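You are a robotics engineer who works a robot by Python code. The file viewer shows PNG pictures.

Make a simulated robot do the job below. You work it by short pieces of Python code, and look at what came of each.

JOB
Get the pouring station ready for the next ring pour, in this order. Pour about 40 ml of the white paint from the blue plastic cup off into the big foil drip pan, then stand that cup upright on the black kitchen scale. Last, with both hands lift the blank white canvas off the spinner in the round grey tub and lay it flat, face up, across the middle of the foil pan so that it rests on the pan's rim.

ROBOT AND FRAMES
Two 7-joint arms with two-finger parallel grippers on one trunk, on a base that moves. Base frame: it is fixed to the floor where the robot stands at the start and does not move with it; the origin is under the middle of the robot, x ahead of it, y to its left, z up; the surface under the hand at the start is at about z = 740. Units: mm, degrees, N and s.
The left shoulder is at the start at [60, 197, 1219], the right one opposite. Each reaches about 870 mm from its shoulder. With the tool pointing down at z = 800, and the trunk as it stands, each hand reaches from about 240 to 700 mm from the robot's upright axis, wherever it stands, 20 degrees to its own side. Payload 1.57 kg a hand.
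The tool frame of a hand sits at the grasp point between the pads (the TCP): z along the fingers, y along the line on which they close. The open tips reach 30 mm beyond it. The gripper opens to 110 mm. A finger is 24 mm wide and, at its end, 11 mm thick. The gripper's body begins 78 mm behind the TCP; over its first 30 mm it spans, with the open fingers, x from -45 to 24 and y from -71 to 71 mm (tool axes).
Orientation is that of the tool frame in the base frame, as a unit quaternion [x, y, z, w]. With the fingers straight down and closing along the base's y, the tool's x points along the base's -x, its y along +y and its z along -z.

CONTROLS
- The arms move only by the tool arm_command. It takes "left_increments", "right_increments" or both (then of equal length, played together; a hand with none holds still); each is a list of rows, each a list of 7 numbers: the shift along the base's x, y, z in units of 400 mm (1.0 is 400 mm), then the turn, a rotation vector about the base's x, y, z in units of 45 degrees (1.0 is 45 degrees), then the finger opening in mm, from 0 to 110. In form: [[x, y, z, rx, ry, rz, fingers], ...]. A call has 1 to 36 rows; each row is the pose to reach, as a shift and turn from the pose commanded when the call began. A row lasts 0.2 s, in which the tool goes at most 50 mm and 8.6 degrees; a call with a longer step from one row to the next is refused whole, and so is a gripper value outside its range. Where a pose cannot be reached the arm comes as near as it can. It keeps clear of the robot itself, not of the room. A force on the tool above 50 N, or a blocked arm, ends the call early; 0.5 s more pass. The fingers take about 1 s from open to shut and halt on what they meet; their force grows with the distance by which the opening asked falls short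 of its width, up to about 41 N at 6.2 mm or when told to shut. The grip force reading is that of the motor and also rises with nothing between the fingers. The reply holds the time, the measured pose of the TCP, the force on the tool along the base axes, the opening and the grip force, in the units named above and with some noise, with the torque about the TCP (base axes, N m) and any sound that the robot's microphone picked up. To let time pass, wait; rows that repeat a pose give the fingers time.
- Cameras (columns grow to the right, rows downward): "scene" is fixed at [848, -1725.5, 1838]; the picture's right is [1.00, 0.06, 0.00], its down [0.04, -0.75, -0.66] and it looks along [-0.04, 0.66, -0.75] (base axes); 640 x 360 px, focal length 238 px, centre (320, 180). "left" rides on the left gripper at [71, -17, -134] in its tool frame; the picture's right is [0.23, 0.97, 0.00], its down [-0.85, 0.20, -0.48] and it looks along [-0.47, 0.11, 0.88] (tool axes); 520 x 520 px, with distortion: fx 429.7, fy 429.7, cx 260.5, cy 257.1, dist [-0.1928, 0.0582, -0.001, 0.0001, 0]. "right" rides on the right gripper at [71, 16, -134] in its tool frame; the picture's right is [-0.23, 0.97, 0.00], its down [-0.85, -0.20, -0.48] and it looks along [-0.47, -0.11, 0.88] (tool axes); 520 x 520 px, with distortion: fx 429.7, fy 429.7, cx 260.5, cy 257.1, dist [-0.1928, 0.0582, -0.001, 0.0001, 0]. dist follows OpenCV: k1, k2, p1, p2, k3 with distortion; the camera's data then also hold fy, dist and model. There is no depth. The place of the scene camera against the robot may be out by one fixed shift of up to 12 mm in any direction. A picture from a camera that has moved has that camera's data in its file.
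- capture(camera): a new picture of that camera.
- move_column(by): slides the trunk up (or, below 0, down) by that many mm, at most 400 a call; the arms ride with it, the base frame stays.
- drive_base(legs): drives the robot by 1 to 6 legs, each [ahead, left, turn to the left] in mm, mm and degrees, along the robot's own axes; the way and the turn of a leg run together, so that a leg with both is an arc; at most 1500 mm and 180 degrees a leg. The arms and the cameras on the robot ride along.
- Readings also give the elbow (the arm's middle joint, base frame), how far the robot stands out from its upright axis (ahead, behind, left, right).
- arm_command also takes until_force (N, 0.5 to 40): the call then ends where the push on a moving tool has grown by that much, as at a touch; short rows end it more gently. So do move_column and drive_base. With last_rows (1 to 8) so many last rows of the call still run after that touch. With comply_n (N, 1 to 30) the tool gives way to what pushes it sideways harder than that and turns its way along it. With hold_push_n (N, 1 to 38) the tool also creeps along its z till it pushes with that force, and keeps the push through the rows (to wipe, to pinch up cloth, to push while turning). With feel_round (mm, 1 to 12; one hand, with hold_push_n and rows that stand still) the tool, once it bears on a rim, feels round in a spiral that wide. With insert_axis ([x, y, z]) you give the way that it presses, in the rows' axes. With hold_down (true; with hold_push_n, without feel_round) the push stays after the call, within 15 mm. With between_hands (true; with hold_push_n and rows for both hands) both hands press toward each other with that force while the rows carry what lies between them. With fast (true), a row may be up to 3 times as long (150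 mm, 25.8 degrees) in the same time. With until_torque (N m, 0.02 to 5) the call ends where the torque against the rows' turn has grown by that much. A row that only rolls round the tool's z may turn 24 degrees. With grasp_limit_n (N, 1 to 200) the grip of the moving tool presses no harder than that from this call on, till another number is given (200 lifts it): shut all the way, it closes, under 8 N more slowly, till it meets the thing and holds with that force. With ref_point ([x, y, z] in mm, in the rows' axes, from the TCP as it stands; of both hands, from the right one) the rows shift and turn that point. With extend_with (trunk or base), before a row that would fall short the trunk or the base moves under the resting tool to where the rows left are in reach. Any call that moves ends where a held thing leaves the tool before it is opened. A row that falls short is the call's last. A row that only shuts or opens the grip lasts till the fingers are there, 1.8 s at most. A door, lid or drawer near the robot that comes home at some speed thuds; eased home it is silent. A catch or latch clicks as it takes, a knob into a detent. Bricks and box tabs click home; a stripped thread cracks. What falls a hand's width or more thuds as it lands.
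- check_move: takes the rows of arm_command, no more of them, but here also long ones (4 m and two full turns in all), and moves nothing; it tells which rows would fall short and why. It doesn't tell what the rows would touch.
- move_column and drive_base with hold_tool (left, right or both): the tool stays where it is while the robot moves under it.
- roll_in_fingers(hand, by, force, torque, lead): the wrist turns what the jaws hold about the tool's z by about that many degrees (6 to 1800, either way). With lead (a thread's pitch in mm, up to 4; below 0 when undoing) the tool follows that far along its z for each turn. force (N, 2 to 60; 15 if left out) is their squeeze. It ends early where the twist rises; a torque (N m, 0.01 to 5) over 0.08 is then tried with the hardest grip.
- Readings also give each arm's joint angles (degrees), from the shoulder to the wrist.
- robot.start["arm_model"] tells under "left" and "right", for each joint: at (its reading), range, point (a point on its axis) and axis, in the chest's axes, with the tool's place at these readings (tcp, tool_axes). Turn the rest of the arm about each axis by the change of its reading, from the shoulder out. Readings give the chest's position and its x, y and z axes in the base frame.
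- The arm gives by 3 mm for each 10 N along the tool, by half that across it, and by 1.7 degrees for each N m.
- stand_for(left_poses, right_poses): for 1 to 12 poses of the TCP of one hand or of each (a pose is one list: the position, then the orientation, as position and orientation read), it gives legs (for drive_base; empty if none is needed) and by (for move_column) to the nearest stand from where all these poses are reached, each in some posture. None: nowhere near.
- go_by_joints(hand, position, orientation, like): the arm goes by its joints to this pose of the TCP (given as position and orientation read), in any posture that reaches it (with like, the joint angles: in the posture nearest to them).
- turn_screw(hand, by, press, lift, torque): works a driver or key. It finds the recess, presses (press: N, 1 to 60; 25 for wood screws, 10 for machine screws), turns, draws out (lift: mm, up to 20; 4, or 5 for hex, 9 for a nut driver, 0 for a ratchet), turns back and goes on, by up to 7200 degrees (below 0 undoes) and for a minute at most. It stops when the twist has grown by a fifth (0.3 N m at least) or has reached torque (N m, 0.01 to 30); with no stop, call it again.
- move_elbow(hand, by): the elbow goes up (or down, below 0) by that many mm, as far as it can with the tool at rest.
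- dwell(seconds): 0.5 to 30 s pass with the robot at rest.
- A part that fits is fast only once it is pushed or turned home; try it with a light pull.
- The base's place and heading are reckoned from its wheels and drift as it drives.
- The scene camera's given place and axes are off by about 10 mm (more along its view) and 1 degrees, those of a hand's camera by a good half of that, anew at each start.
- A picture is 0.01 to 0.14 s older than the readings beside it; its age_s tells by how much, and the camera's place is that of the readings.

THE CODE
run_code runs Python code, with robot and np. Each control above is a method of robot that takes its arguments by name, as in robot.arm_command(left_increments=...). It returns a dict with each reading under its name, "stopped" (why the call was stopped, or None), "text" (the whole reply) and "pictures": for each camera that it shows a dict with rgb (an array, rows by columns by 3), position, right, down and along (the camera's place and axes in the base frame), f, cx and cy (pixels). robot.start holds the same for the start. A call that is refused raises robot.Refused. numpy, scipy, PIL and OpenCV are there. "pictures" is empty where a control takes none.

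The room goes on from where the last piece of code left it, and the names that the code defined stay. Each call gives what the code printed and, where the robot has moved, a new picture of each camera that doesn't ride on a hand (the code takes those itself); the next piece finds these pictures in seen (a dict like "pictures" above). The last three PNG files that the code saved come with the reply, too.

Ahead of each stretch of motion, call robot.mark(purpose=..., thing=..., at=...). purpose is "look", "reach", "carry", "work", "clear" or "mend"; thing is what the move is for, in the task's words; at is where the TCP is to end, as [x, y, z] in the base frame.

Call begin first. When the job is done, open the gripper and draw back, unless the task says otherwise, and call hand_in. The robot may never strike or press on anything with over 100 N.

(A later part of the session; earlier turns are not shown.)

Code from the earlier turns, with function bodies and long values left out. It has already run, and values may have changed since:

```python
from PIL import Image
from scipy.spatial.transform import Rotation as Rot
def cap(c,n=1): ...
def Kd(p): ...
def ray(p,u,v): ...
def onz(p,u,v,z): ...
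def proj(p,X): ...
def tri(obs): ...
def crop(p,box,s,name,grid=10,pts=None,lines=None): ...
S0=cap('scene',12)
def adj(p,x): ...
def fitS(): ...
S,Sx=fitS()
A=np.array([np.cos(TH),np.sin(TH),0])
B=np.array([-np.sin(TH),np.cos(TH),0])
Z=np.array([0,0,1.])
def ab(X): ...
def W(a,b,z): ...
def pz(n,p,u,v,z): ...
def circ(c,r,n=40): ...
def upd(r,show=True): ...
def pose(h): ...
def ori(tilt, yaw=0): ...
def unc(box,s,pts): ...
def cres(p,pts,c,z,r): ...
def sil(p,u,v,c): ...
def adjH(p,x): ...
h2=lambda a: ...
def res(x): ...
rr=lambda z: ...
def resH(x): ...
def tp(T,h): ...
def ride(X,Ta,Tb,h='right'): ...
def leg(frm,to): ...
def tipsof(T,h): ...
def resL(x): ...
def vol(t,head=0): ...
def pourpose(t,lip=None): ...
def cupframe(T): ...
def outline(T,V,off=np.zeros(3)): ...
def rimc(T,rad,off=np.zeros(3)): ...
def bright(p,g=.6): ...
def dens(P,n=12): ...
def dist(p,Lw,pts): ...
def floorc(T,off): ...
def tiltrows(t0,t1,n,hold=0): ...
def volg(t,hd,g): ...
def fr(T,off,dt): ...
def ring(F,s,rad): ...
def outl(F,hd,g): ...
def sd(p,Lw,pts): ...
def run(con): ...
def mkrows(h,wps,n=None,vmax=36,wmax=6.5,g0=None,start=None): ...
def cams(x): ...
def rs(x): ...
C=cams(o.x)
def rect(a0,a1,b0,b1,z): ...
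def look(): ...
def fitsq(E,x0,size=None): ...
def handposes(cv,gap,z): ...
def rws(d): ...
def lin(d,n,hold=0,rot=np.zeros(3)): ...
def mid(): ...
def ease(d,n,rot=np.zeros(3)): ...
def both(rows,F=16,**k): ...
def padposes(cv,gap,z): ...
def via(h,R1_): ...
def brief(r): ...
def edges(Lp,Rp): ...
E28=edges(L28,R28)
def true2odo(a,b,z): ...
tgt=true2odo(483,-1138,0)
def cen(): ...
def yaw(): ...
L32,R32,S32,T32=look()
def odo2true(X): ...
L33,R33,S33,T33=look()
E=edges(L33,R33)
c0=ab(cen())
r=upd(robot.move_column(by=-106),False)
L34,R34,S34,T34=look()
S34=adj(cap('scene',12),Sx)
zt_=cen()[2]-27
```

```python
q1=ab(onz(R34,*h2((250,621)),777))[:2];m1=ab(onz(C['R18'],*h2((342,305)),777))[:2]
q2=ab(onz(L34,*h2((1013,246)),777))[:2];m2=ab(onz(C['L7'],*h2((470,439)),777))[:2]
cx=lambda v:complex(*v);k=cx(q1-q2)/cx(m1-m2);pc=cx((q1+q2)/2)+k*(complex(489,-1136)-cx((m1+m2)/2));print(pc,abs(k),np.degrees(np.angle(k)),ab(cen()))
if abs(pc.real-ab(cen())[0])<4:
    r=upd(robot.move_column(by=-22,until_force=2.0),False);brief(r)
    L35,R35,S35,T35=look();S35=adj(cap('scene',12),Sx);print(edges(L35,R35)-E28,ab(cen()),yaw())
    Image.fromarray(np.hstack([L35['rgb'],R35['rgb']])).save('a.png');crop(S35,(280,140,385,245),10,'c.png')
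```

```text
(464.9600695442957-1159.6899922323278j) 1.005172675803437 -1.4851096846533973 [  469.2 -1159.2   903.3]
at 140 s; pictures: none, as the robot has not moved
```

```python
r=upd(robot.move_column(by=-22,until_force=2.0),False);brief(r)
L35,R35,S35,T35=look();S35=adj(cap('scene',12),Sx);print(edges(L35,R35)-E28,ab(cen()),yaw())
Image.fromarray(np.hstack([L35['rgb'],R35['rgb']])).save('a.png');crop(S35,(280,140,385,245),10,'c.png')
```

```text
the force on the tool changed by as much as was asked; the commanded pose is now the measured one 141.3 None [268.6, -1133.6, 17.0]
left [  471.2 -1056.1   889.1] F [-0.2  0.9  0.7] mean None T [0.04, -0.01, -0.03] open 110.0 tilt -9.2 [-2.5, 57.1, -0.5, 68.5, 12.0, 54.0, -2.5]
right [  467.3 -1262.4   890.5] F [0.4 0.2 1.2] mean None T [-0.02, -0.05, 0.01] open 109.7 tilt 9.4 [-28.7, 68.1, -42.4, 60.3, -126.9, -68.4, 163.3]
[[ -2.2  -3.3  -1.2  -1.4  -0.9]
 [  4.1   3.7   4.1 -10.9   1.2]] [  469.2 -1159.3   889.8] 19.71734485188816
at 141 s; pictures: scene, a.png, c.png
```

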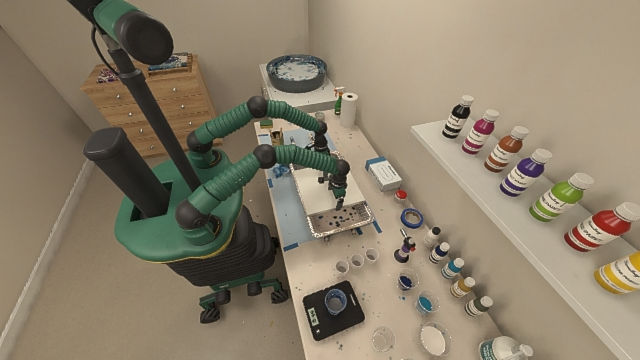

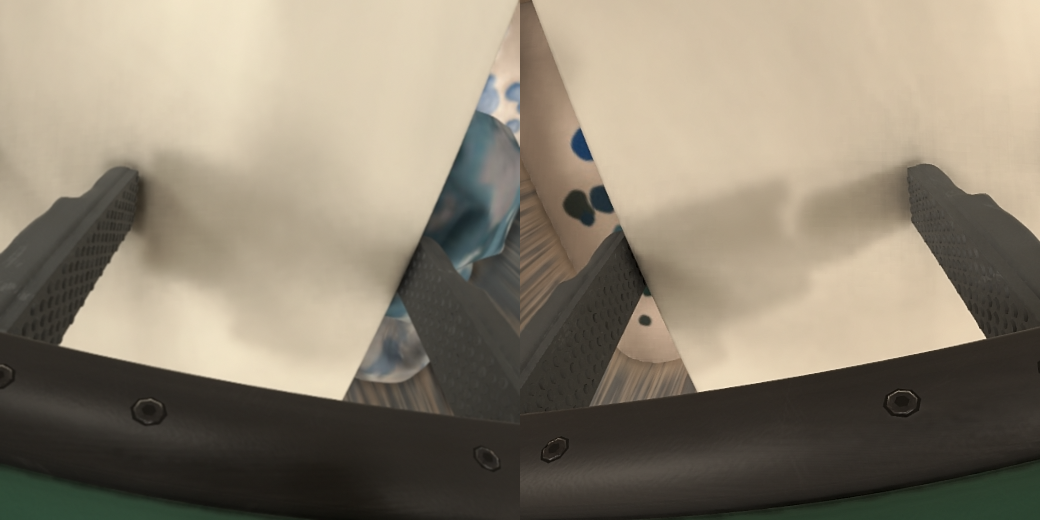

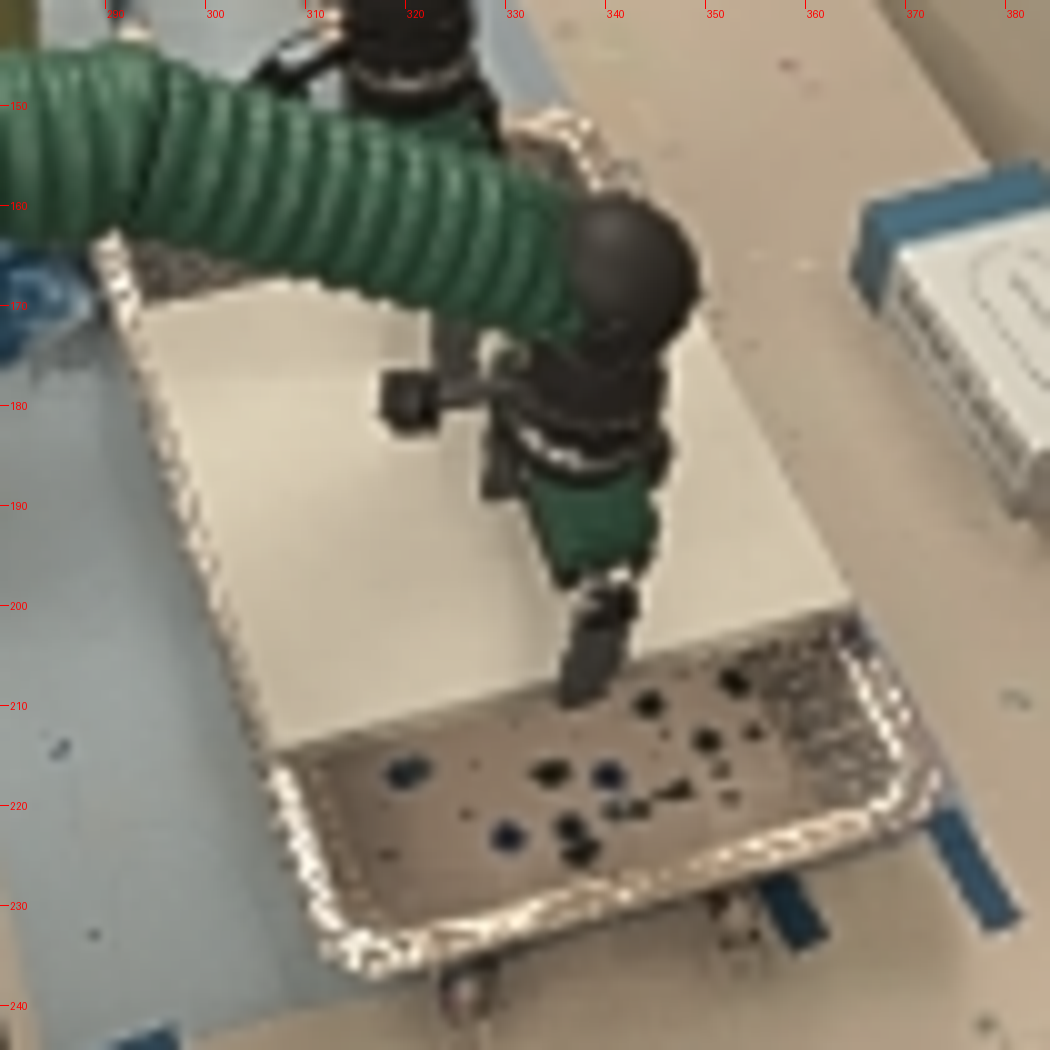

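```python
(pl,Rl),(pr,Rr)=pose('left'),pose('right')
n=10
rl_=mkrows('left',[(pl+10*B+8*Z,Rl,110),(pl+75*B+150*Z-30*A,Rl,110)],n=n,g0=110)
rr_=mkrows('right',[(pr-10*B+8*Z,Rr,110),(pr-75*B+150*Z-30*A,Rot.from_euler('z',8,degrees=True)*Rr,110)],n=n,g0=110)
c=robot.check_move(left_increments=rl_,right_increments=rr_);print(c['text'])
if 'every row' in c['text']:
    robot.mark(purpose='clear',thing='blank white canvas',at=(pr-75*B+150*Z-30*A).tolist())
    r=upd(robot.arm_command(left_increments=rl_,right_increments=rr_),False);brief(r)
    L36,R36,S36,T36=look();S36=adj(cap('scene',12),Sx)
    Image.fromarray(np.hstack([L36['rgb'],R36['rgb']])).resize((1560,780),Image.BICUBIC).save('a.png');crop(S36,(280,140,385,245),10,'c.png',lines=[rect(334,639,-1291,-986,861)])
    Image.fromarray(np.hstack([S0['rgb'][40:,230:540],S36['rgb'][40:,230:540]])).resize((1860,960),Image.BICUBIC).save('b.png')
```

```text
every row is in reach
None 144.6 None [268.6, -1133.6, 17.0]
left [ 443.4 -982.6 1039.3] F [-0.4  0.4 -0.8] mean None T [0.04, -0.03, -0.01] open 110.0 tilt -10.0 [5.4, 38.5, -0.8, 73.2, 11.1, 69.0, -7.7]
right [  438.6 -1337.9  1039.4] F [ 0.4 -0.  -0.1] mean None T [-0.01, 0.0, 0.0] open 109.7 tilt 10.0 [-25.4, 52.1, -49.0, 64.3, -133.7, -83.2, 150.5]
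at 145 s; pictures: scene, a.png, c.png, b.png
```

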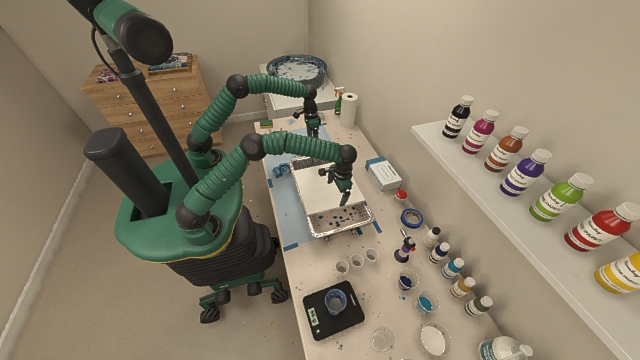

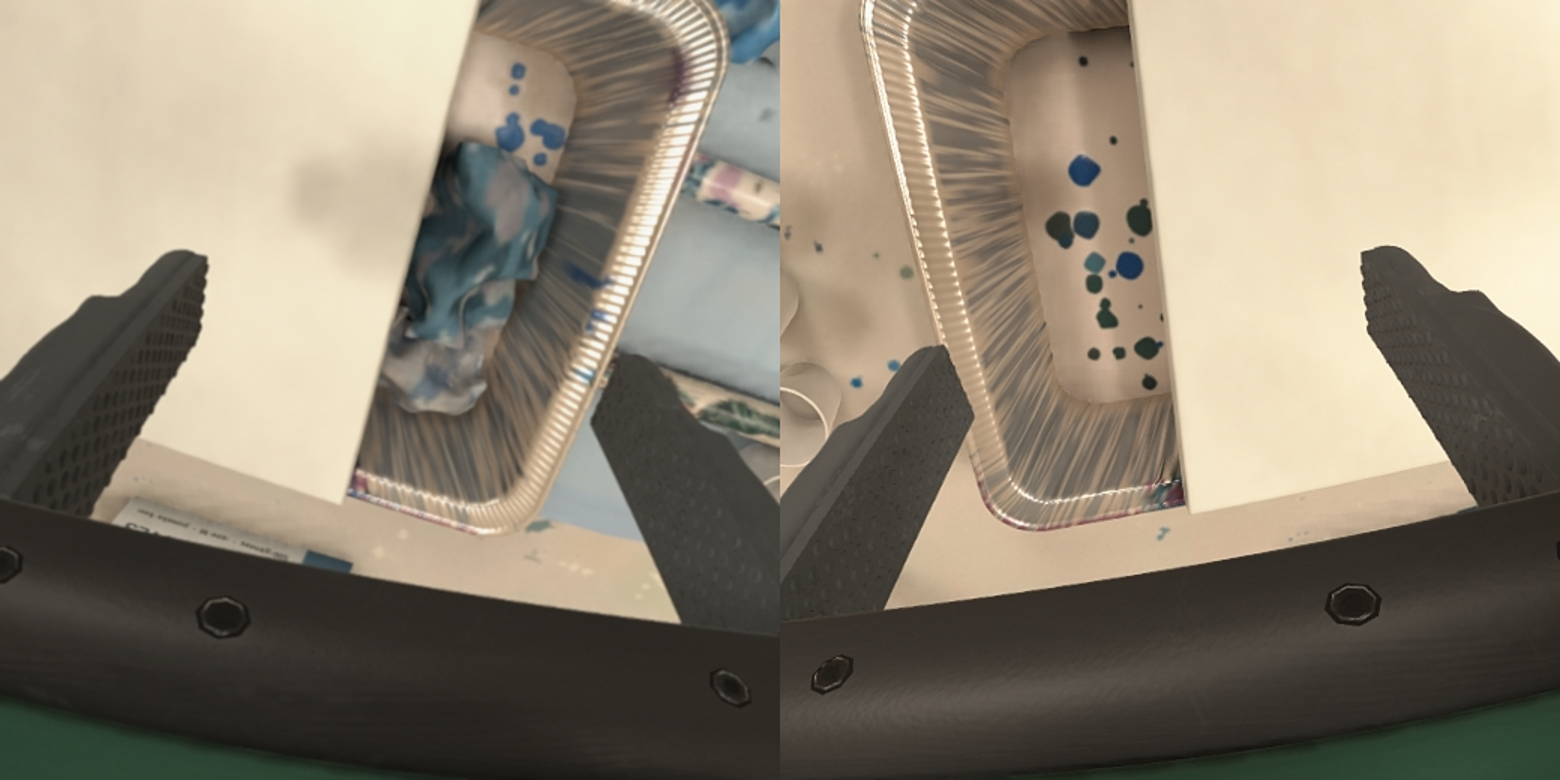

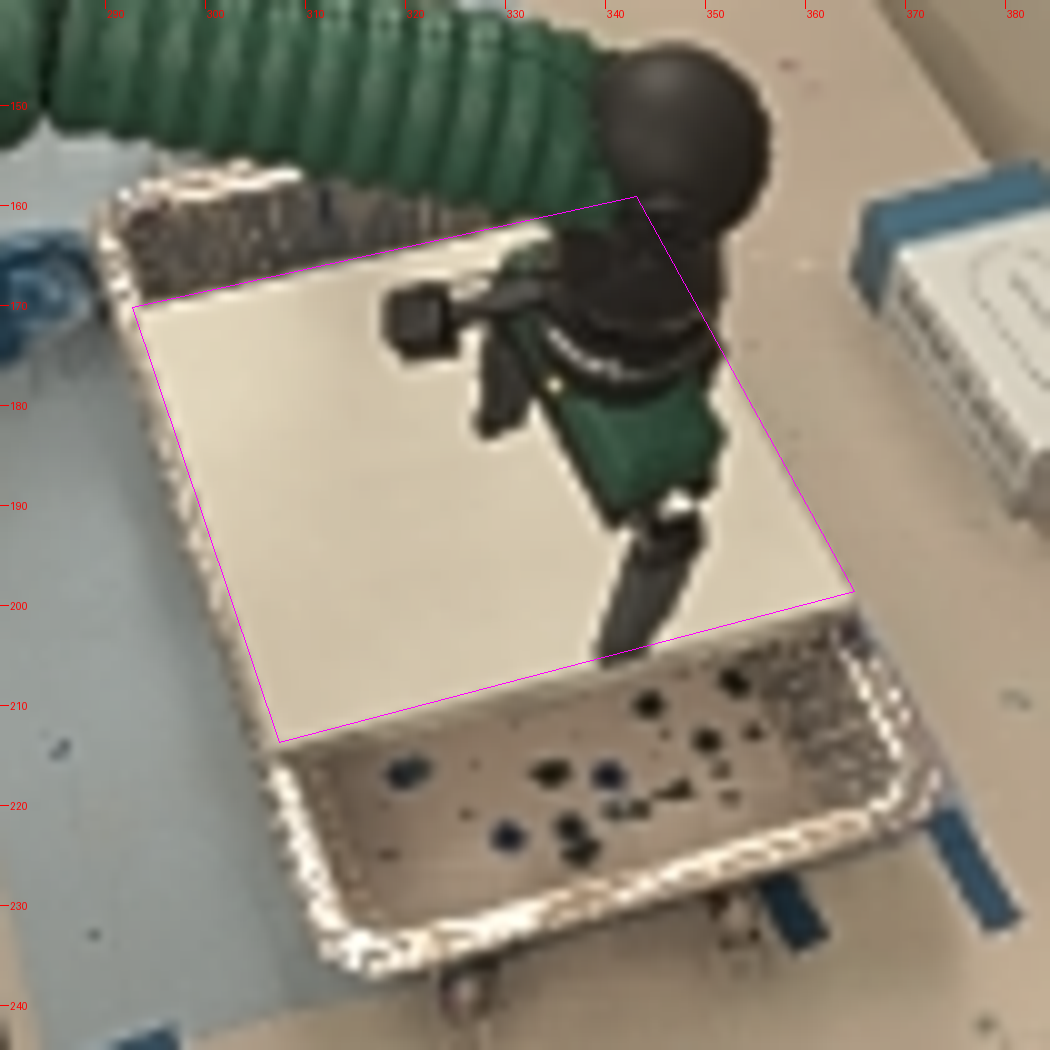

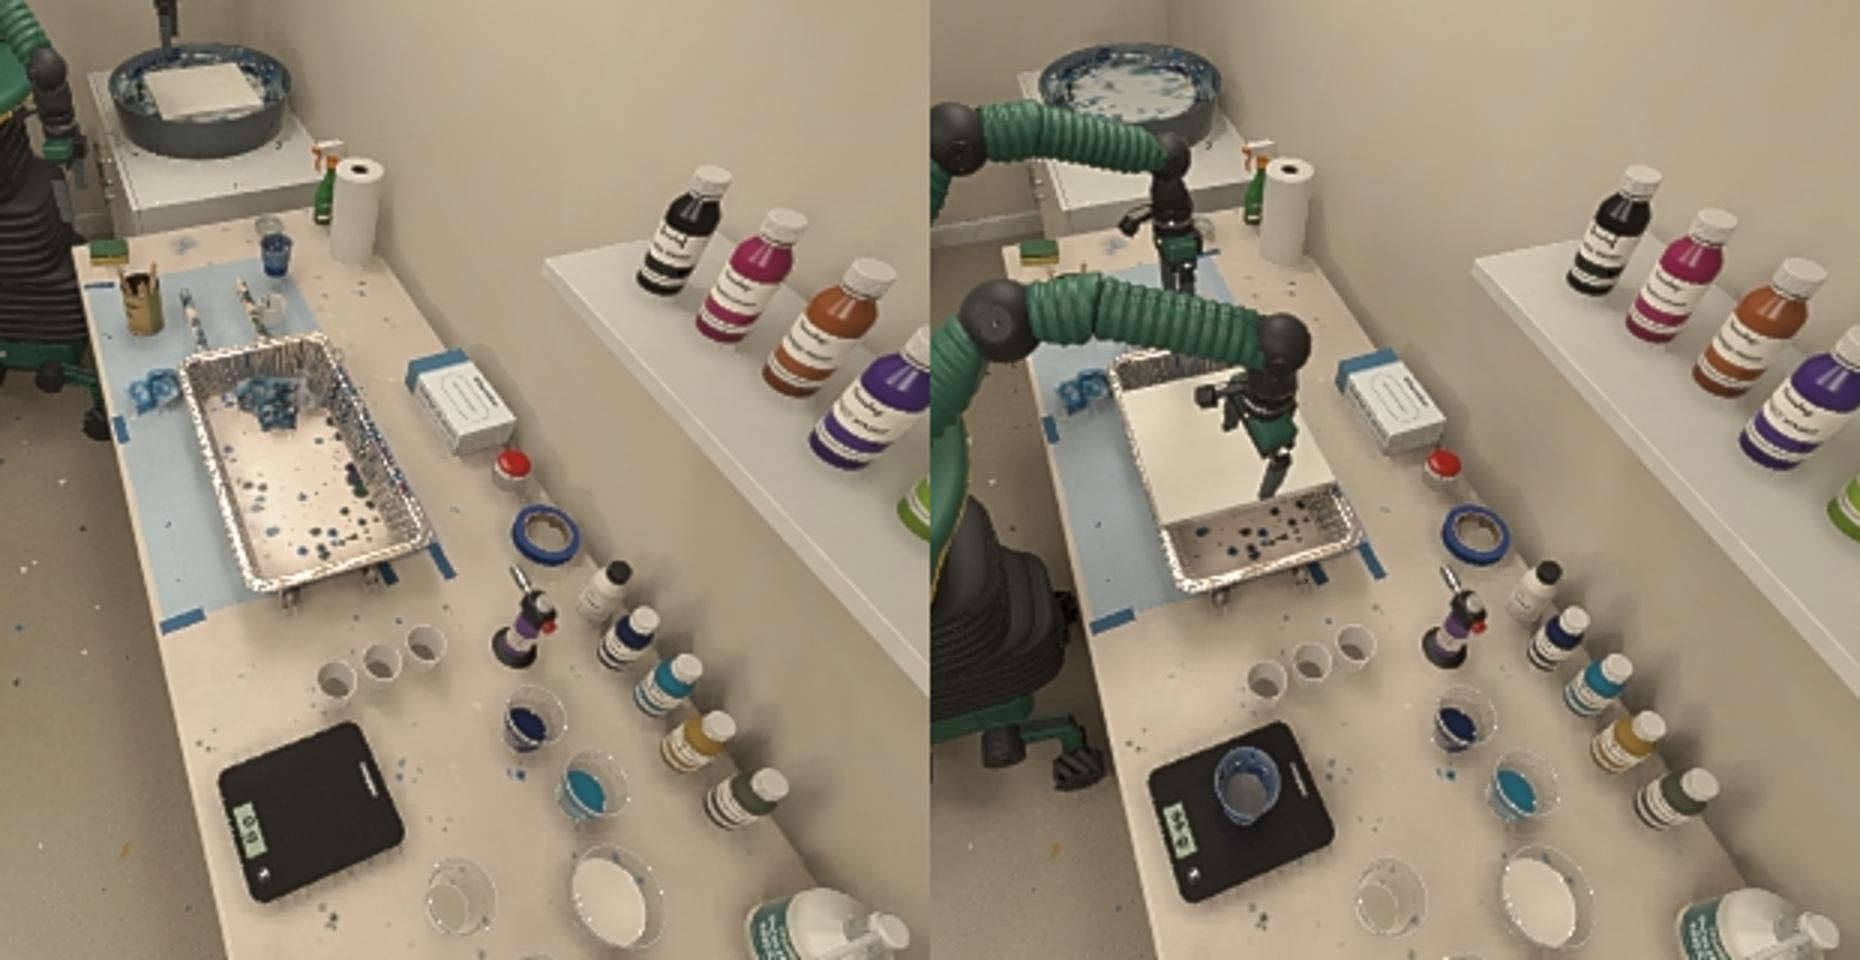

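Request:
hand_in()

```text
Handed in.
```

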